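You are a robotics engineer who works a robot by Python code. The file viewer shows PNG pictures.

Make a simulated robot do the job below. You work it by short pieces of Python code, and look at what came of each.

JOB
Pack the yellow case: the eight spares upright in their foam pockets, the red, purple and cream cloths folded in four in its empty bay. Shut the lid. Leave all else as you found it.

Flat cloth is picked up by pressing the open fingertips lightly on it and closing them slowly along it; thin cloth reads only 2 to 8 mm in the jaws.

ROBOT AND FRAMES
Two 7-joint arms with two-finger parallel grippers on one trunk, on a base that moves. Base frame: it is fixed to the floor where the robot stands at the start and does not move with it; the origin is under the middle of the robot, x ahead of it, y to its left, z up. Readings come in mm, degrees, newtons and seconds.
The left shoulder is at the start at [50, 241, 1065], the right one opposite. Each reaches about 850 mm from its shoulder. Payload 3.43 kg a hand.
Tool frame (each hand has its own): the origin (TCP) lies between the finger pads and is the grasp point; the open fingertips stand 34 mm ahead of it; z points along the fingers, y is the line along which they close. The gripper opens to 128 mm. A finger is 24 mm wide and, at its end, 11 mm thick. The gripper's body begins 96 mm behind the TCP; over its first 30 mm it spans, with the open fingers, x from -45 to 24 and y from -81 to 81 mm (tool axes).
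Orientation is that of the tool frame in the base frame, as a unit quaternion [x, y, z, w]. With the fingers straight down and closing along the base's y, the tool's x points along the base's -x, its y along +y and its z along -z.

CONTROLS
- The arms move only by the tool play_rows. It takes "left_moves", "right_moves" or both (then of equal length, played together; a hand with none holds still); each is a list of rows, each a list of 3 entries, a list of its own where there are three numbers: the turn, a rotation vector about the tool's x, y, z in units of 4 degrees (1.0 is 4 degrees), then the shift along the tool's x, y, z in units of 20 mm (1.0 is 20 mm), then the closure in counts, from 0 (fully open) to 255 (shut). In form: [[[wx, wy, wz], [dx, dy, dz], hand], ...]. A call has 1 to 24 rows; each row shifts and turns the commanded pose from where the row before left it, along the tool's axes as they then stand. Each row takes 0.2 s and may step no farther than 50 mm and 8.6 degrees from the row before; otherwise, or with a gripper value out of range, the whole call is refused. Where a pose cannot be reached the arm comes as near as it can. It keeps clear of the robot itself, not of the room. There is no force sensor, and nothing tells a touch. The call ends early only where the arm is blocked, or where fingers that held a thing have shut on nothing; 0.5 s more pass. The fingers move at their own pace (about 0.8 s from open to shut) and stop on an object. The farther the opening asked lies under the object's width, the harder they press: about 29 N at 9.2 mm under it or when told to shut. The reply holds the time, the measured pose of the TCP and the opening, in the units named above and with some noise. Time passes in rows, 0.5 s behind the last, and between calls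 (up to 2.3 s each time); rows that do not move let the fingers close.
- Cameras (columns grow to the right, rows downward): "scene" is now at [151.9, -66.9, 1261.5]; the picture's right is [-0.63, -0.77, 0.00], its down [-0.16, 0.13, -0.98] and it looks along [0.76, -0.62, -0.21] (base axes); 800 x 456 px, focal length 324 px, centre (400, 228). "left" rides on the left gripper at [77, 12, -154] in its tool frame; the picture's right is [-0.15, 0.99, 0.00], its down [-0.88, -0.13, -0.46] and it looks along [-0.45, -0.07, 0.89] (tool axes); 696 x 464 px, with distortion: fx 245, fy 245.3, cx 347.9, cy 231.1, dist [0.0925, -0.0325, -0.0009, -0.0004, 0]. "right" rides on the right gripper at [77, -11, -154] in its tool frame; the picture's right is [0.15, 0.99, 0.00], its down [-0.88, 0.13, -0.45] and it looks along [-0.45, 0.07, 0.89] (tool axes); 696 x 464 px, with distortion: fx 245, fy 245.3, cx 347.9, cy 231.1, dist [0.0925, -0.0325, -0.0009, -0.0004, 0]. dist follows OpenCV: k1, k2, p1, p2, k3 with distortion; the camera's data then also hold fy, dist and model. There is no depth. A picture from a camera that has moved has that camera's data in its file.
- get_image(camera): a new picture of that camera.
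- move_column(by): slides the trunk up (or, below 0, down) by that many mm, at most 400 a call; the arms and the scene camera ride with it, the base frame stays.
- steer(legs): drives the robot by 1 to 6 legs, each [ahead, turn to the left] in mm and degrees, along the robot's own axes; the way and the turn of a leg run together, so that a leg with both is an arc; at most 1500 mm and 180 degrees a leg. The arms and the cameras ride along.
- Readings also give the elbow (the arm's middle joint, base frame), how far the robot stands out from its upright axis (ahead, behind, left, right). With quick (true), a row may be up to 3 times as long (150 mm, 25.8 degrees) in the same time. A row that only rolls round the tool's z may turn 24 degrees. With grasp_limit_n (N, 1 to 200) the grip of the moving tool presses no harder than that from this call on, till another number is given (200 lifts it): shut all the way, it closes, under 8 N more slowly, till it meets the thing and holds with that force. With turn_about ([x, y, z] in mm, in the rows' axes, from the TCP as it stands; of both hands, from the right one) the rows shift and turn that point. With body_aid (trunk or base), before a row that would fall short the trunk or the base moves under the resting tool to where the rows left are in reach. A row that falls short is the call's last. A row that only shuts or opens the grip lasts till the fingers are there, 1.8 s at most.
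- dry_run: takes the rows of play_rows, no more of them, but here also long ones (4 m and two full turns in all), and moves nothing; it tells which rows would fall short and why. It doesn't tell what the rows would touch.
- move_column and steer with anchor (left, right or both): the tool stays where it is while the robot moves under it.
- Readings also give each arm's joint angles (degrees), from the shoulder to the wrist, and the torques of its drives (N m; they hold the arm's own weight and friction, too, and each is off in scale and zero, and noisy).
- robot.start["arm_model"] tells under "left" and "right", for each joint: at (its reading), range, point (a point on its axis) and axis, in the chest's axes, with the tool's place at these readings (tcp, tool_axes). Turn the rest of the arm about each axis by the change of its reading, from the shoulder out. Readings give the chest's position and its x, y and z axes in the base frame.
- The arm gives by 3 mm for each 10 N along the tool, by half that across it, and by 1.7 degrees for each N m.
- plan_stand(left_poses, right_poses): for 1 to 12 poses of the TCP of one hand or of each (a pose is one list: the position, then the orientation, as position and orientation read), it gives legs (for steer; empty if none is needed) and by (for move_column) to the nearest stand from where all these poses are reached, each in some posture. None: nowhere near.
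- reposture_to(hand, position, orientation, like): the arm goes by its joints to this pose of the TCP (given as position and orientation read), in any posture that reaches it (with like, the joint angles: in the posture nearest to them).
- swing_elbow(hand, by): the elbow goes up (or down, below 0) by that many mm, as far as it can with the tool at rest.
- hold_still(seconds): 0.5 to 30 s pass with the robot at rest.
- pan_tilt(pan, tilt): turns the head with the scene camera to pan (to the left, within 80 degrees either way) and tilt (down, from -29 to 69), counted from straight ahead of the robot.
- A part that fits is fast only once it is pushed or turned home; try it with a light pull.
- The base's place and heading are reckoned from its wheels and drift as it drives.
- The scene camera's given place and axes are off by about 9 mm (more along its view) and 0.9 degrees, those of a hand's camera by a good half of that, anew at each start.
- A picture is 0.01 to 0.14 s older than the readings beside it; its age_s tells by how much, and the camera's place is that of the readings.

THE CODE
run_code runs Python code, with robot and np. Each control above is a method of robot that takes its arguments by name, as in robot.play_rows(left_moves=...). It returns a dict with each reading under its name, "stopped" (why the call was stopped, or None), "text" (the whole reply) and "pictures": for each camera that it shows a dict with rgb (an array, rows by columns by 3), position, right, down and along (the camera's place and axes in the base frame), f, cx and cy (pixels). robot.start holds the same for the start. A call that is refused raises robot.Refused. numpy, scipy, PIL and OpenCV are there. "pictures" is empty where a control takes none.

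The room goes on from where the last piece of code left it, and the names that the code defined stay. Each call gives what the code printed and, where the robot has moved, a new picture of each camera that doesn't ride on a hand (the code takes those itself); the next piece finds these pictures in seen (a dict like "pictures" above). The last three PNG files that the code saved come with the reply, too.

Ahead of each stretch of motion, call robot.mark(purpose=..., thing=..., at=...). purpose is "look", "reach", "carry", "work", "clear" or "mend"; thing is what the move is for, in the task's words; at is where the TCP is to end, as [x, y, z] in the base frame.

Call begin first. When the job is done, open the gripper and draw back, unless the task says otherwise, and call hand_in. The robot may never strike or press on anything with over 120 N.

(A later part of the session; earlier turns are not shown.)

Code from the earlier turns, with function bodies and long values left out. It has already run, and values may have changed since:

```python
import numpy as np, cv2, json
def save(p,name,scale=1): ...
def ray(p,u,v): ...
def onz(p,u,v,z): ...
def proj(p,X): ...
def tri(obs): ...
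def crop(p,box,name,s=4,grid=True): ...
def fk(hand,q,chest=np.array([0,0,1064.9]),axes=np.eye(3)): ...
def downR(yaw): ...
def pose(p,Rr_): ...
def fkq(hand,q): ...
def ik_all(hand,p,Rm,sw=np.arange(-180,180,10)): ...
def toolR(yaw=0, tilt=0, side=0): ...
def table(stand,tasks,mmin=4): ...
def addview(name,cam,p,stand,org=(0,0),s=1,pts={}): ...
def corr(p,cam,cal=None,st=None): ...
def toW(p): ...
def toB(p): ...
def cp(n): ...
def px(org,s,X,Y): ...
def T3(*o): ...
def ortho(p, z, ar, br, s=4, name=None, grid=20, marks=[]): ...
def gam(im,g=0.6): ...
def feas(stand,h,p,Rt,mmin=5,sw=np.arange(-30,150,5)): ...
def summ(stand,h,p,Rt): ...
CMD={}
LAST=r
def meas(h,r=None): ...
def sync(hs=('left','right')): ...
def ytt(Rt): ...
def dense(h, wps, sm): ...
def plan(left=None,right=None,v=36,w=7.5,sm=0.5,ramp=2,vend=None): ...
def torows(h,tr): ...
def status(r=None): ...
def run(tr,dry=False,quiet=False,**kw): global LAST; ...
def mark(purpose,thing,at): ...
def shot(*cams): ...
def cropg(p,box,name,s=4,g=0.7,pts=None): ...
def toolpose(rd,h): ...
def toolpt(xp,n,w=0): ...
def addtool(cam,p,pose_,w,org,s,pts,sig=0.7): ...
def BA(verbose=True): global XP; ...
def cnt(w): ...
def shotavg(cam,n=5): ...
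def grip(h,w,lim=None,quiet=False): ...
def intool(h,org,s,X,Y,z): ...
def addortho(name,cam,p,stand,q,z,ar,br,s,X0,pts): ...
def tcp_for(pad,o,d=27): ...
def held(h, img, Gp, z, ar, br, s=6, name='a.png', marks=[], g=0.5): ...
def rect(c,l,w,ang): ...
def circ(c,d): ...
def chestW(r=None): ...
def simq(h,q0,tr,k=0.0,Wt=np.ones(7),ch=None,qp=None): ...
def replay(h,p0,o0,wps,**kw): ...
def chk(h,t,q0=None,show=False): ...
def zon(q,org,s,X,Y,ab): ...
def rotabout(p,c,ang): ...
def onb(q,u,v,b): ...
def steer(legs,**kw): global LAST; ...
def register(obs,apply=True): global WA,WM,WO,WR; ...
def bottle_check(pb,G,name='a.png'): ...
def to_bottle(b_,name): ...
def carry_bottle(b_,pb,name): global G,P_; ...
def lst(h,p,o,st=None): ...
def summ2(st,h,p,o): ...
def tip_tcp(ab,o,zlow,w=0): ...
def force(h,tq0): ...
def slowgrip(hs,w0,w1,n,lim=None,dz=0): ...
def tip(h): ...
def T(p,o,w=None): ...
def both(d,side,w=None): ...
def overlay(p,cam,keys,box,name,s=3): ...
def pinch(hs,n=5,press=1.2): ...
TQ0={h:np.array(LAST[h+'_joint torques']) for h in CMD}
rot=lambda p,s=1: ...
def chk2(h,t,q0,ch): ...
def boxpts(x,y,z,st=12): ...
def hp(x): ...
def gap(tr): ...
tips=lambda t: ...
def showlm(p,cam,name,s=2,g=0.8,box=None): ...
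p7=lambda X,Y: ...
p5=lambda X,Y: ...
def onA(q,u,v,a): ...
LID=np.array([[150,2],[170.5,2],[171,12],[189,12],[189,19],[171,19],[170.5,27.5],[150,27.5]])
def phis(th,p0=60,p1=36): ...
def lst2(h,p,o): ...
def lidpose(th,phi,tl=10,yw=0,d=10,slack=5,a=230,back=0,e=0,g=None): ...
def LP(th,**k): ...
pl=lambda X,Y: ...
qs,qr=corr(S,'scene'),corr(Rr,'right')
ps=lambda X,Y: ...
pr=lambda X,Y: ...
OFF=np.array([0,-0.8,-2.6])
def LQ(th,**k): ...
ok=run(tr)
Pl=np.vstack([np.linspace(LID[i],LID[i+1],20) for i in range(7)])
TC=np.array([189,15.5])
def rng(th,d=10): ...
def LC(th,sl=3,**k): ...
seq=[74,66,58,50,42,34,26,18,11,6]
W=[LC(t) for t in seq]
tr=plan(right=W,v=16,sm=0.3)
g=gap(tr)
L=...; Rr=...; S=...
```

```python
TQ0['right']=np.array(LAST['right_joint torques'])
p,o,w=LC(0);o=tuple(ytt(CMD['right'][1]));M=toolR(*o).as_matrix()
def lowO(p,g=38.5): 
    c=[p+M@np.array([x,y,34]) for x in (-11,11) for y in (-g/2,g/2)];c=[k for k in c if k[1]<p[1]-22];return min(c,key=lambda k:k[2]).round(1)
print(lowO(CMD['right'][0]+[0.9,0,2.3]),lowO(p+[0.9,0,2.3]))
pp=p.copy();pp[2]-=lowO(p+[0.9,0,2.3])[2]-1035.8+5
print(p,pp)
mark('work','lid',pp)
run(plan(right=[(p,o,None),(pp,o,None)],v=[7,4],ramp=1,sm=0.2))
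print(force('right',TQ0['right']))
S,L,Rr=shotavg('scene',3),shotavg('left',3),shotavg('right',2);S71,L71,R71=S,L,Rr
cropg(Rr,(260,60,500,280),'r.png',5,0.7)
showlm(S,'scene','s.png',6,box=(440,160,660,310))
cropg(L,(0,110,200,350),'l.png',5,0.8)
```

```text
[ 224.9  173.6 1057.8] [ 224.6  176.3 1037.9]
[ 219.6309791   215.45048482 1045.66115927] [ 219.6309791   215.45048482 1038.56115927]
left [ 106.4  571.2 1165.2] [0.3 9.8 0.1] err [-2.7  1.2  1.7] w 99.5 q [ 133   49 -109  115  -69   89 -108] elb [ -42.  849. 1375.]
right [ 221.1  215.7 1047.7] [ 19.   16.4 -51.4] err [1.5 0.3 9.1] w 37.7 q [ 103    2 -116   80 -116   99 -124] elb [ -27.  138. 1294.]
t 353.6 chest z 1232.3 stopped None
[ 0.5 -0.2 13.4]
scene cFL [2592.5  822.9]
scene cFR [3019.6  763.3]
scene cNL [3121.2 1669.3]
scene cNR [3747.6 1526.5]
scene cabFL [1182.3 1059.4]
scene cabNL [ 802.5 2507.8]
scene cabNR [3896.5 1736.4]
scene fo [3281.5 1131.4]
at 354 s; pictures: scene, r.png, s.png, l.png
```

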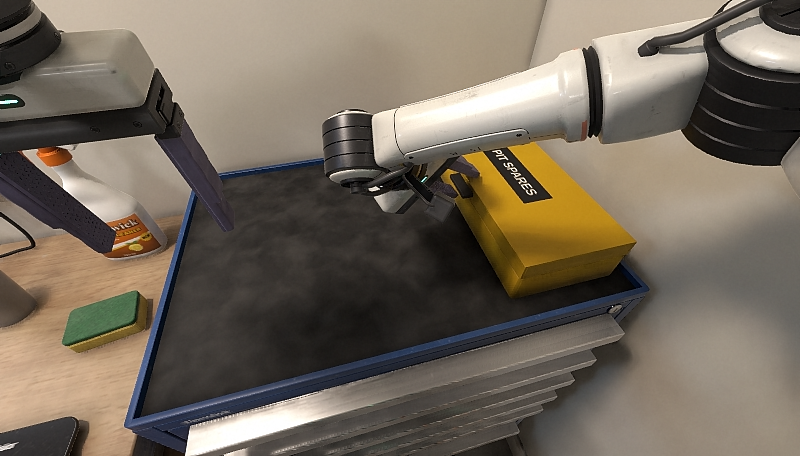

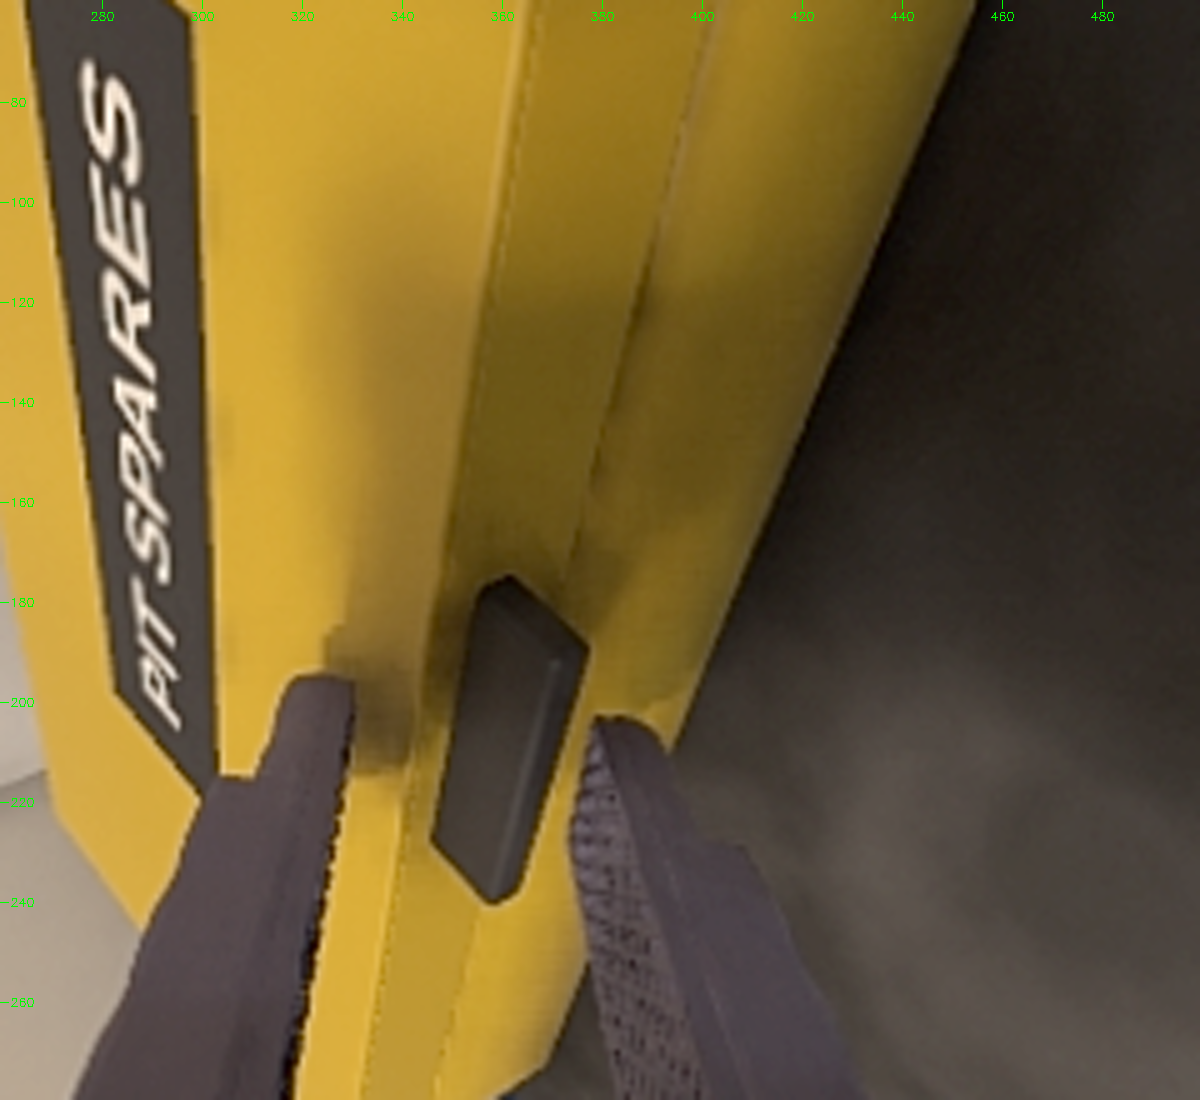

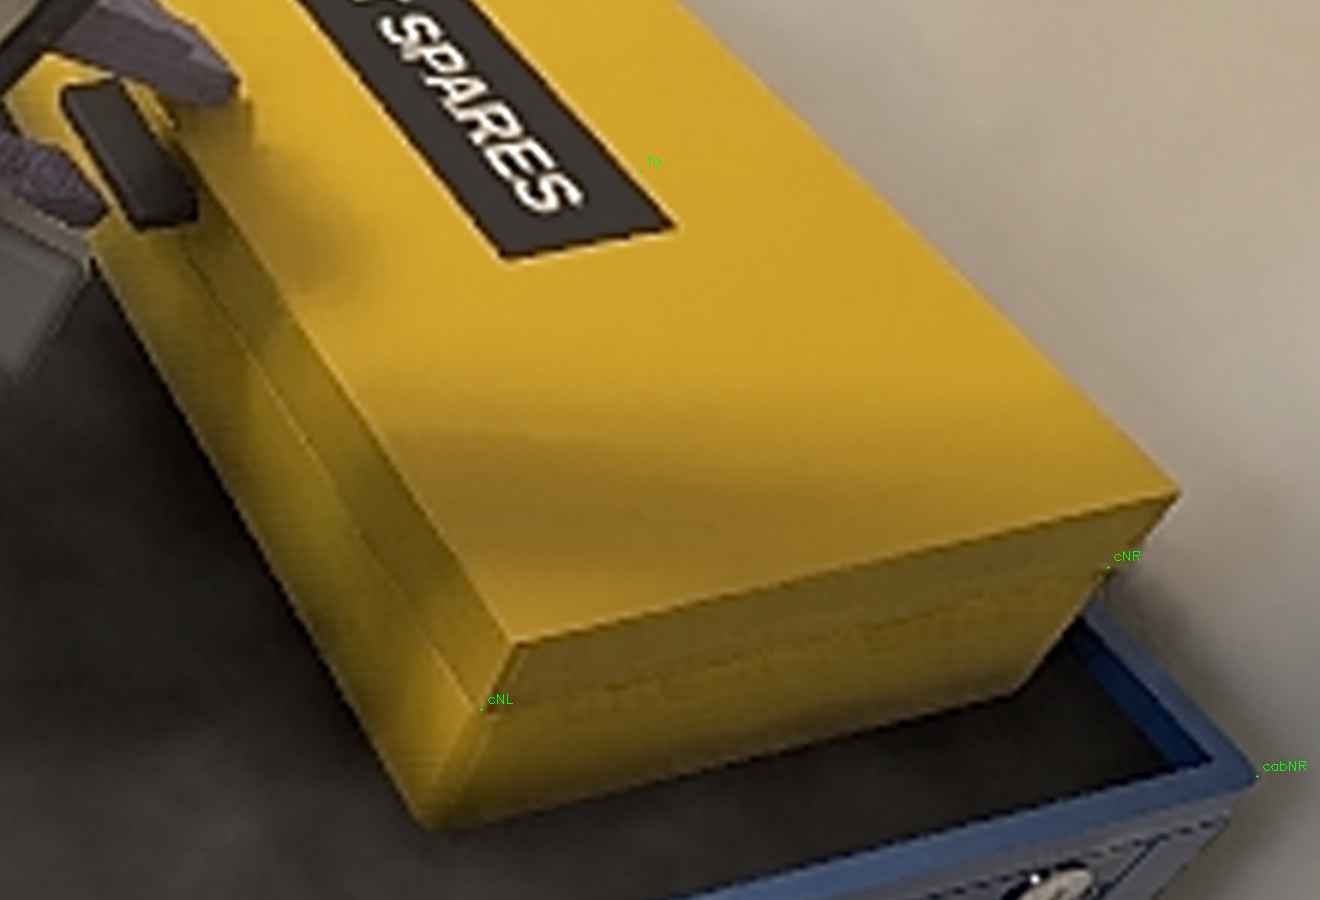

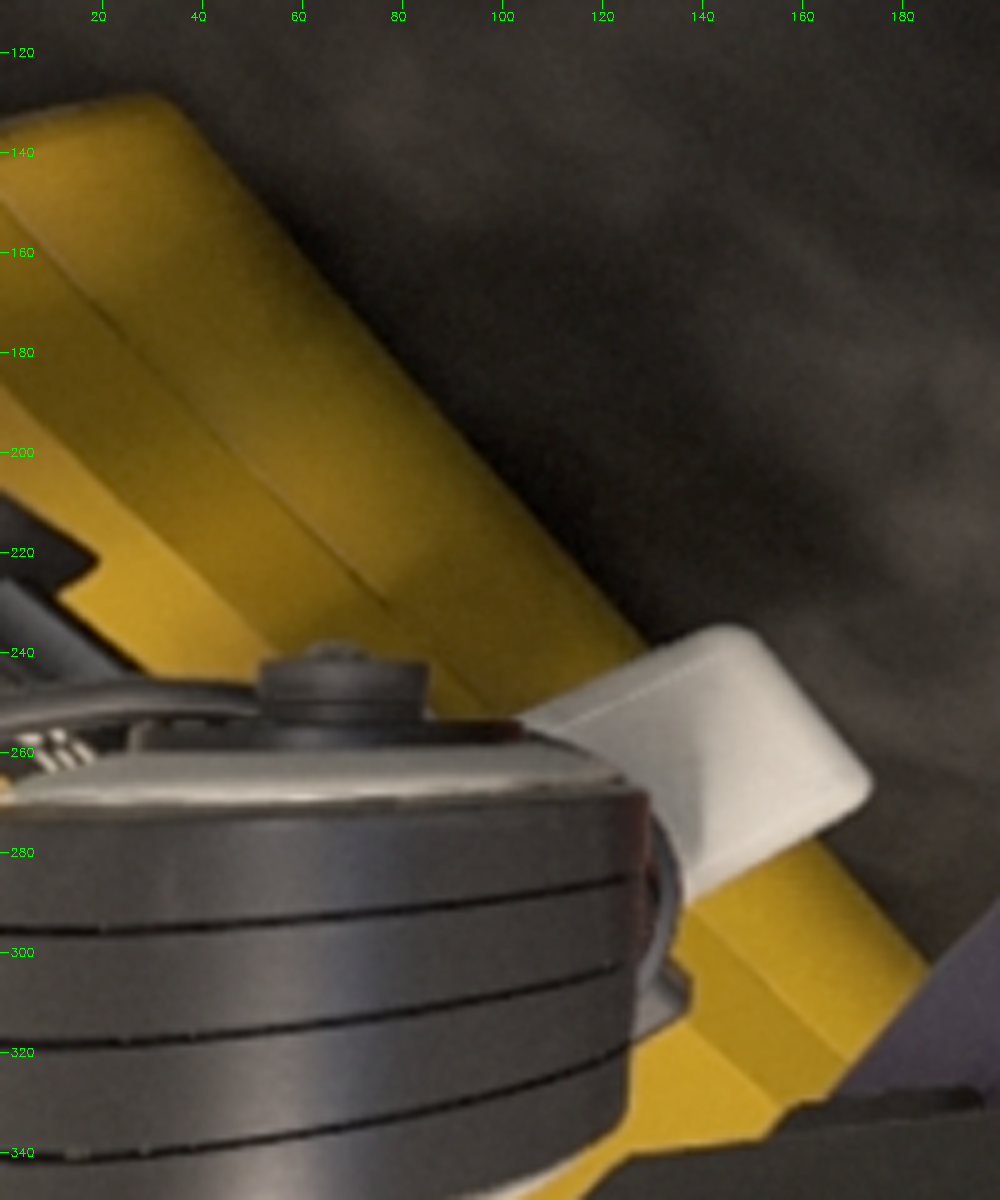

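```python
zt=M[:,2]
wr=[(pp+[0,0,6],o,50),(pp+[0,0,6]-45*zt,o,64),T((205,275,1120),(14,16,-36),100),T((185,315,1190),(10,15,-18),128)]
tr=plan(right=wr,v=[4,16,28,28],sm=0.3,ramp=2);chk('right',tr['right']);g=gap(tr)
if g>35:
    mark('clear','lid',wr[-1][0]);run(tr)
    S,L,Rr=shotavg('scene',4),shotavg('left',3),shotavg('right',3)
    showlm(S,'scene','s.png',5,box=(400,90,680,310))
    cropg(L,(0,110,240,370),'l.png',4,0.8)
    cropg(Rr,(0,0,696,464),'r.png',2,0.8)
```

```text
right 13 rows; end q [ 116.    3.  -87.   71.  -90.  106. -133.] margins [54. 23. 32. 62. 48.  9. 39.] elbow b min 134.0 z min 1291.0 end [ -53.  140. 1368.] err 0.0
hand gap [72. 70. 63. 48. 34. 14.  7.  3. 21. 43. 44. 45. 48.]
at 354 s; pictures: none, as the robot has not moved
```

```python
wr=[(pp+[0,0,6],o,50),(pp+[0,0,6]-36*zt,o,62),T((215,232,1110),(12,15,-30),100),T((200,290,1185),(8,14,-12),128)]
pl_=CMD['left'][0].copy()
wl=[(pl_+[-2,5,0],(0,10,0),102),(pl_+[-10,28,3],(0,10,0),110),(pl_+[-20,50,15],(0,10,0),120),(pl_+[-25,60,30],(0,10,0),128)]
tr=plan(left=wl,right=wr,v=[4,16,28,28],sm=0.3,ramp=2);chk('right',tr['right']);chk('left',tr['left']);g=gap(tr)
if g>40:
    mark('clear','lid',wr[-1][0]);run(tr)
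    S,L,Rr=shotavg('scene',4),shotavg('left',3),shotavg('right',3)
    showlm(S,'scene','s.png',5,box=(400,90,680,310))
    cropg(L,(0,0,696,464),'l.png',2,0.8)
    cropg(Rr,(0,0,696,464),'r.png',2,0.8)
```

```text
right 12 rows; end q [ 114.    8.  -87.   69.  -88.  102. -137.] margins [56. 24. 32. 62. 48. 13. 35.] elbow b min 107.0 z min 1291.0 end [ -56.  113. 1362.] err 0.0
left 12 rows; end q [ 139.   60. -108.  118.  -66.   97. -114.] margins [31. 72. 38. 25. 95. 18. 58.] elbow b min 850.0 z min 1357.0 end [ -82.  894. 1357.] err 0.0
hand gap [ 72.  73.  69.  63.  55.  71. 103. 130. 151. 150. 150. 151.]
left [  81.4  630.6 1195.6] [ 0.2  9.7 -0.3] err [-2.7  0.6  2.1] w 127.6 q [ 140   61 -108  119  -66   98 -114] elb [ -83.  895. 1357.]
right [ 191.   296.3 1220.2] [  8.3  14.  -12.2] err [-0.1  0.4  2.9] w 127.6 q [ 115    7  -87   69  -87  102 -137] elb [ -56.  114. 1364.]
t 356.4 chest z 1232.1 stopped None
scene cFL [2160.   684.5]
scene cFR [2516.6  634.6]
scene cNL [2601.4 1392.1]
scene cNR [3124.8 1272.6]
scene cabFL [982.7 882.3]
scene cabNL [ 664.2 2093.4]
scene cabNR [3249.1 1447.8]
scene fo [2735.3  942.2]
at 356 s; pictures: scene, s.png, l.png, r.png
```

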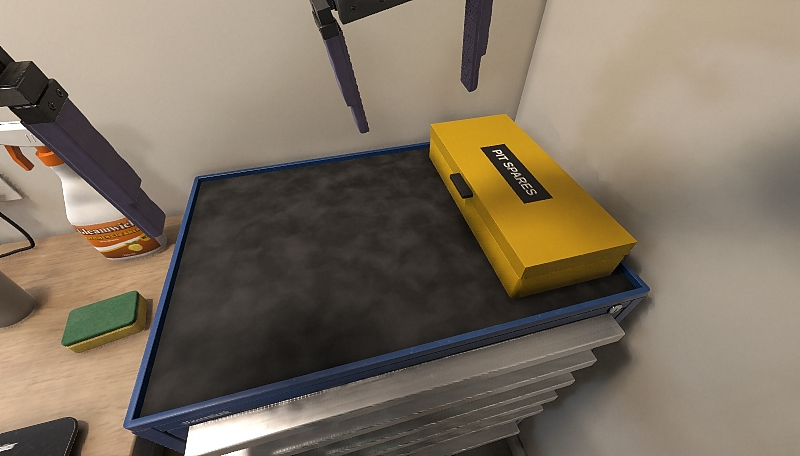

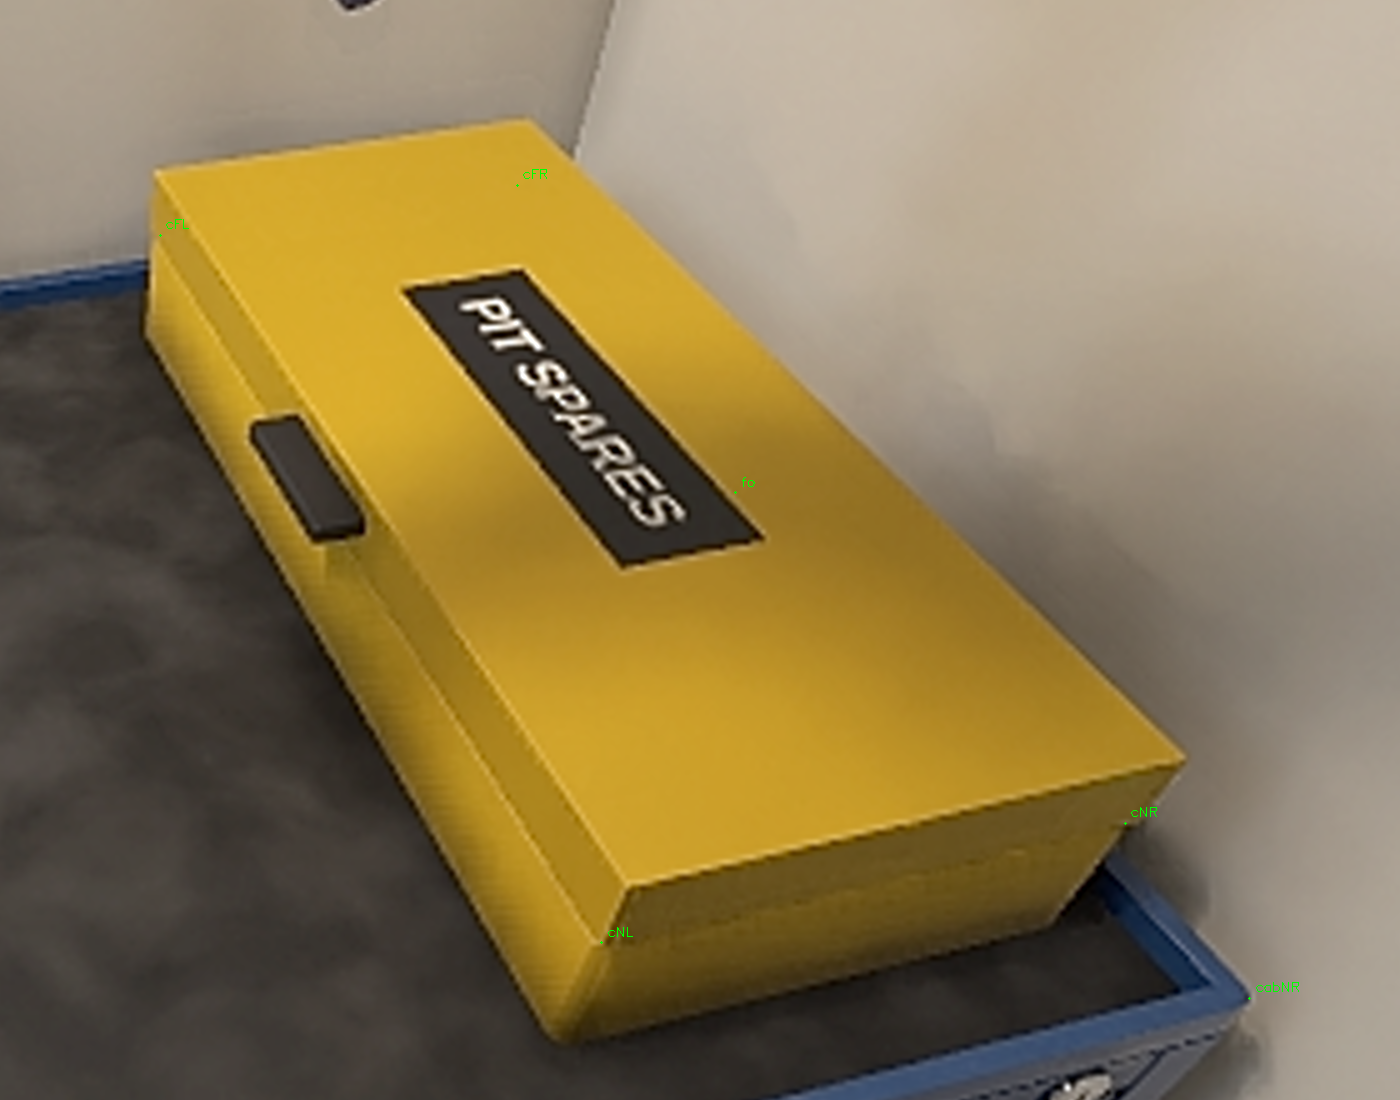

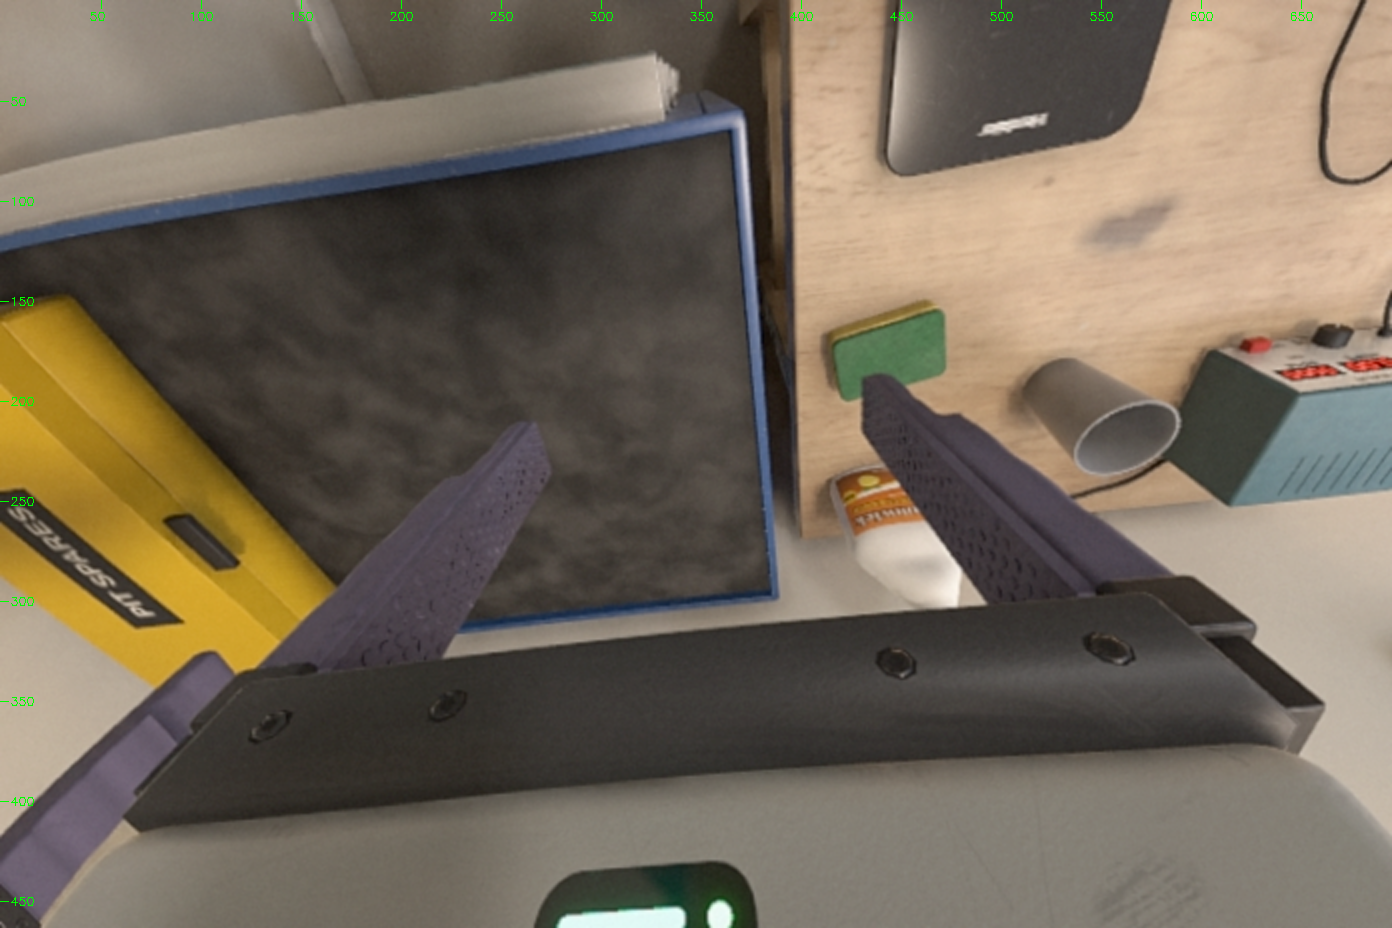

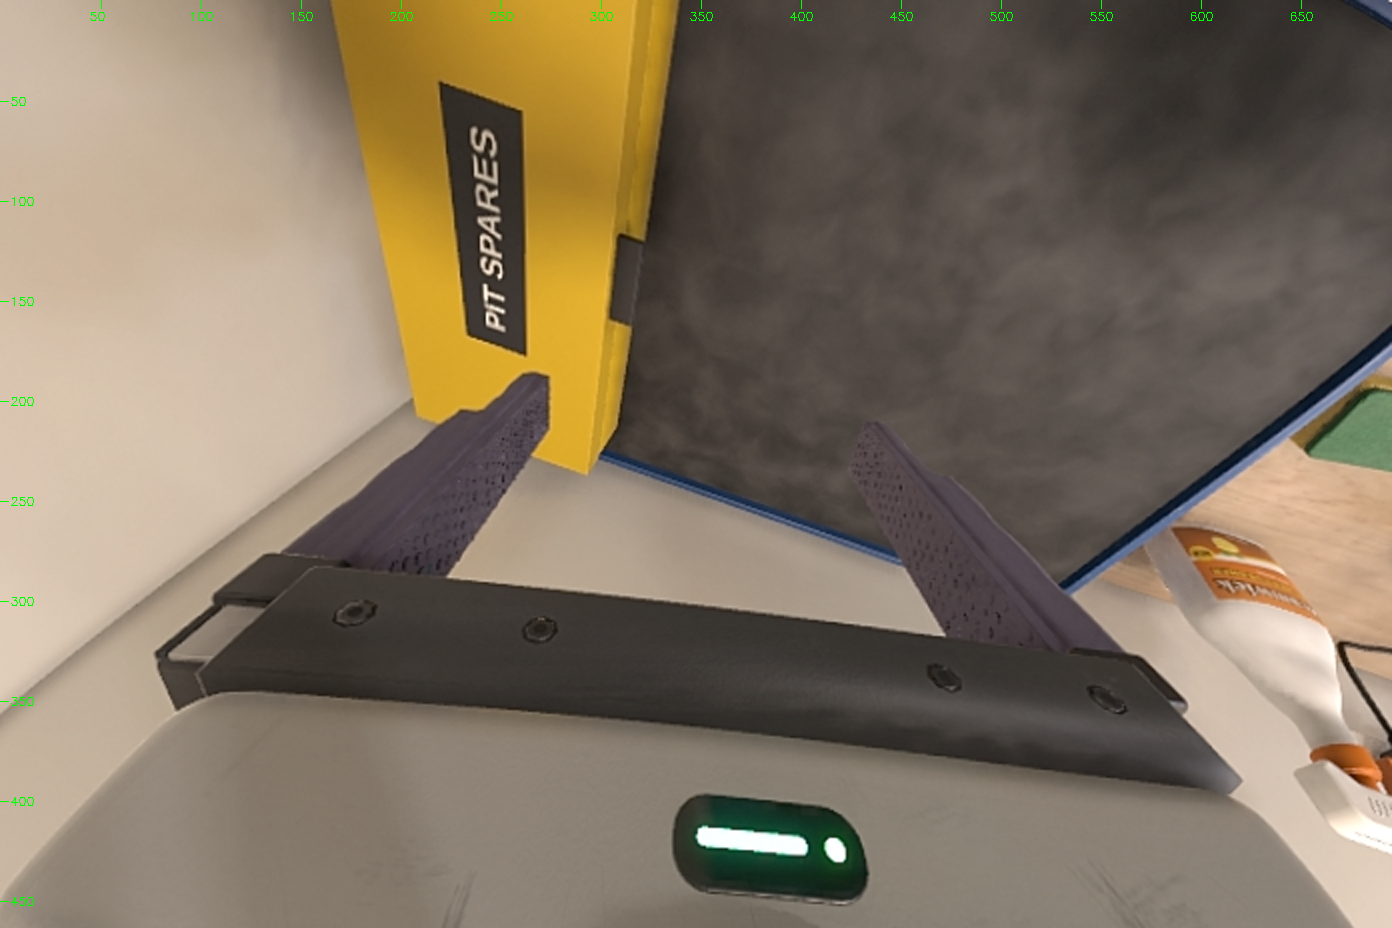

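Request:
hand_in()

```text
Handed in.
```

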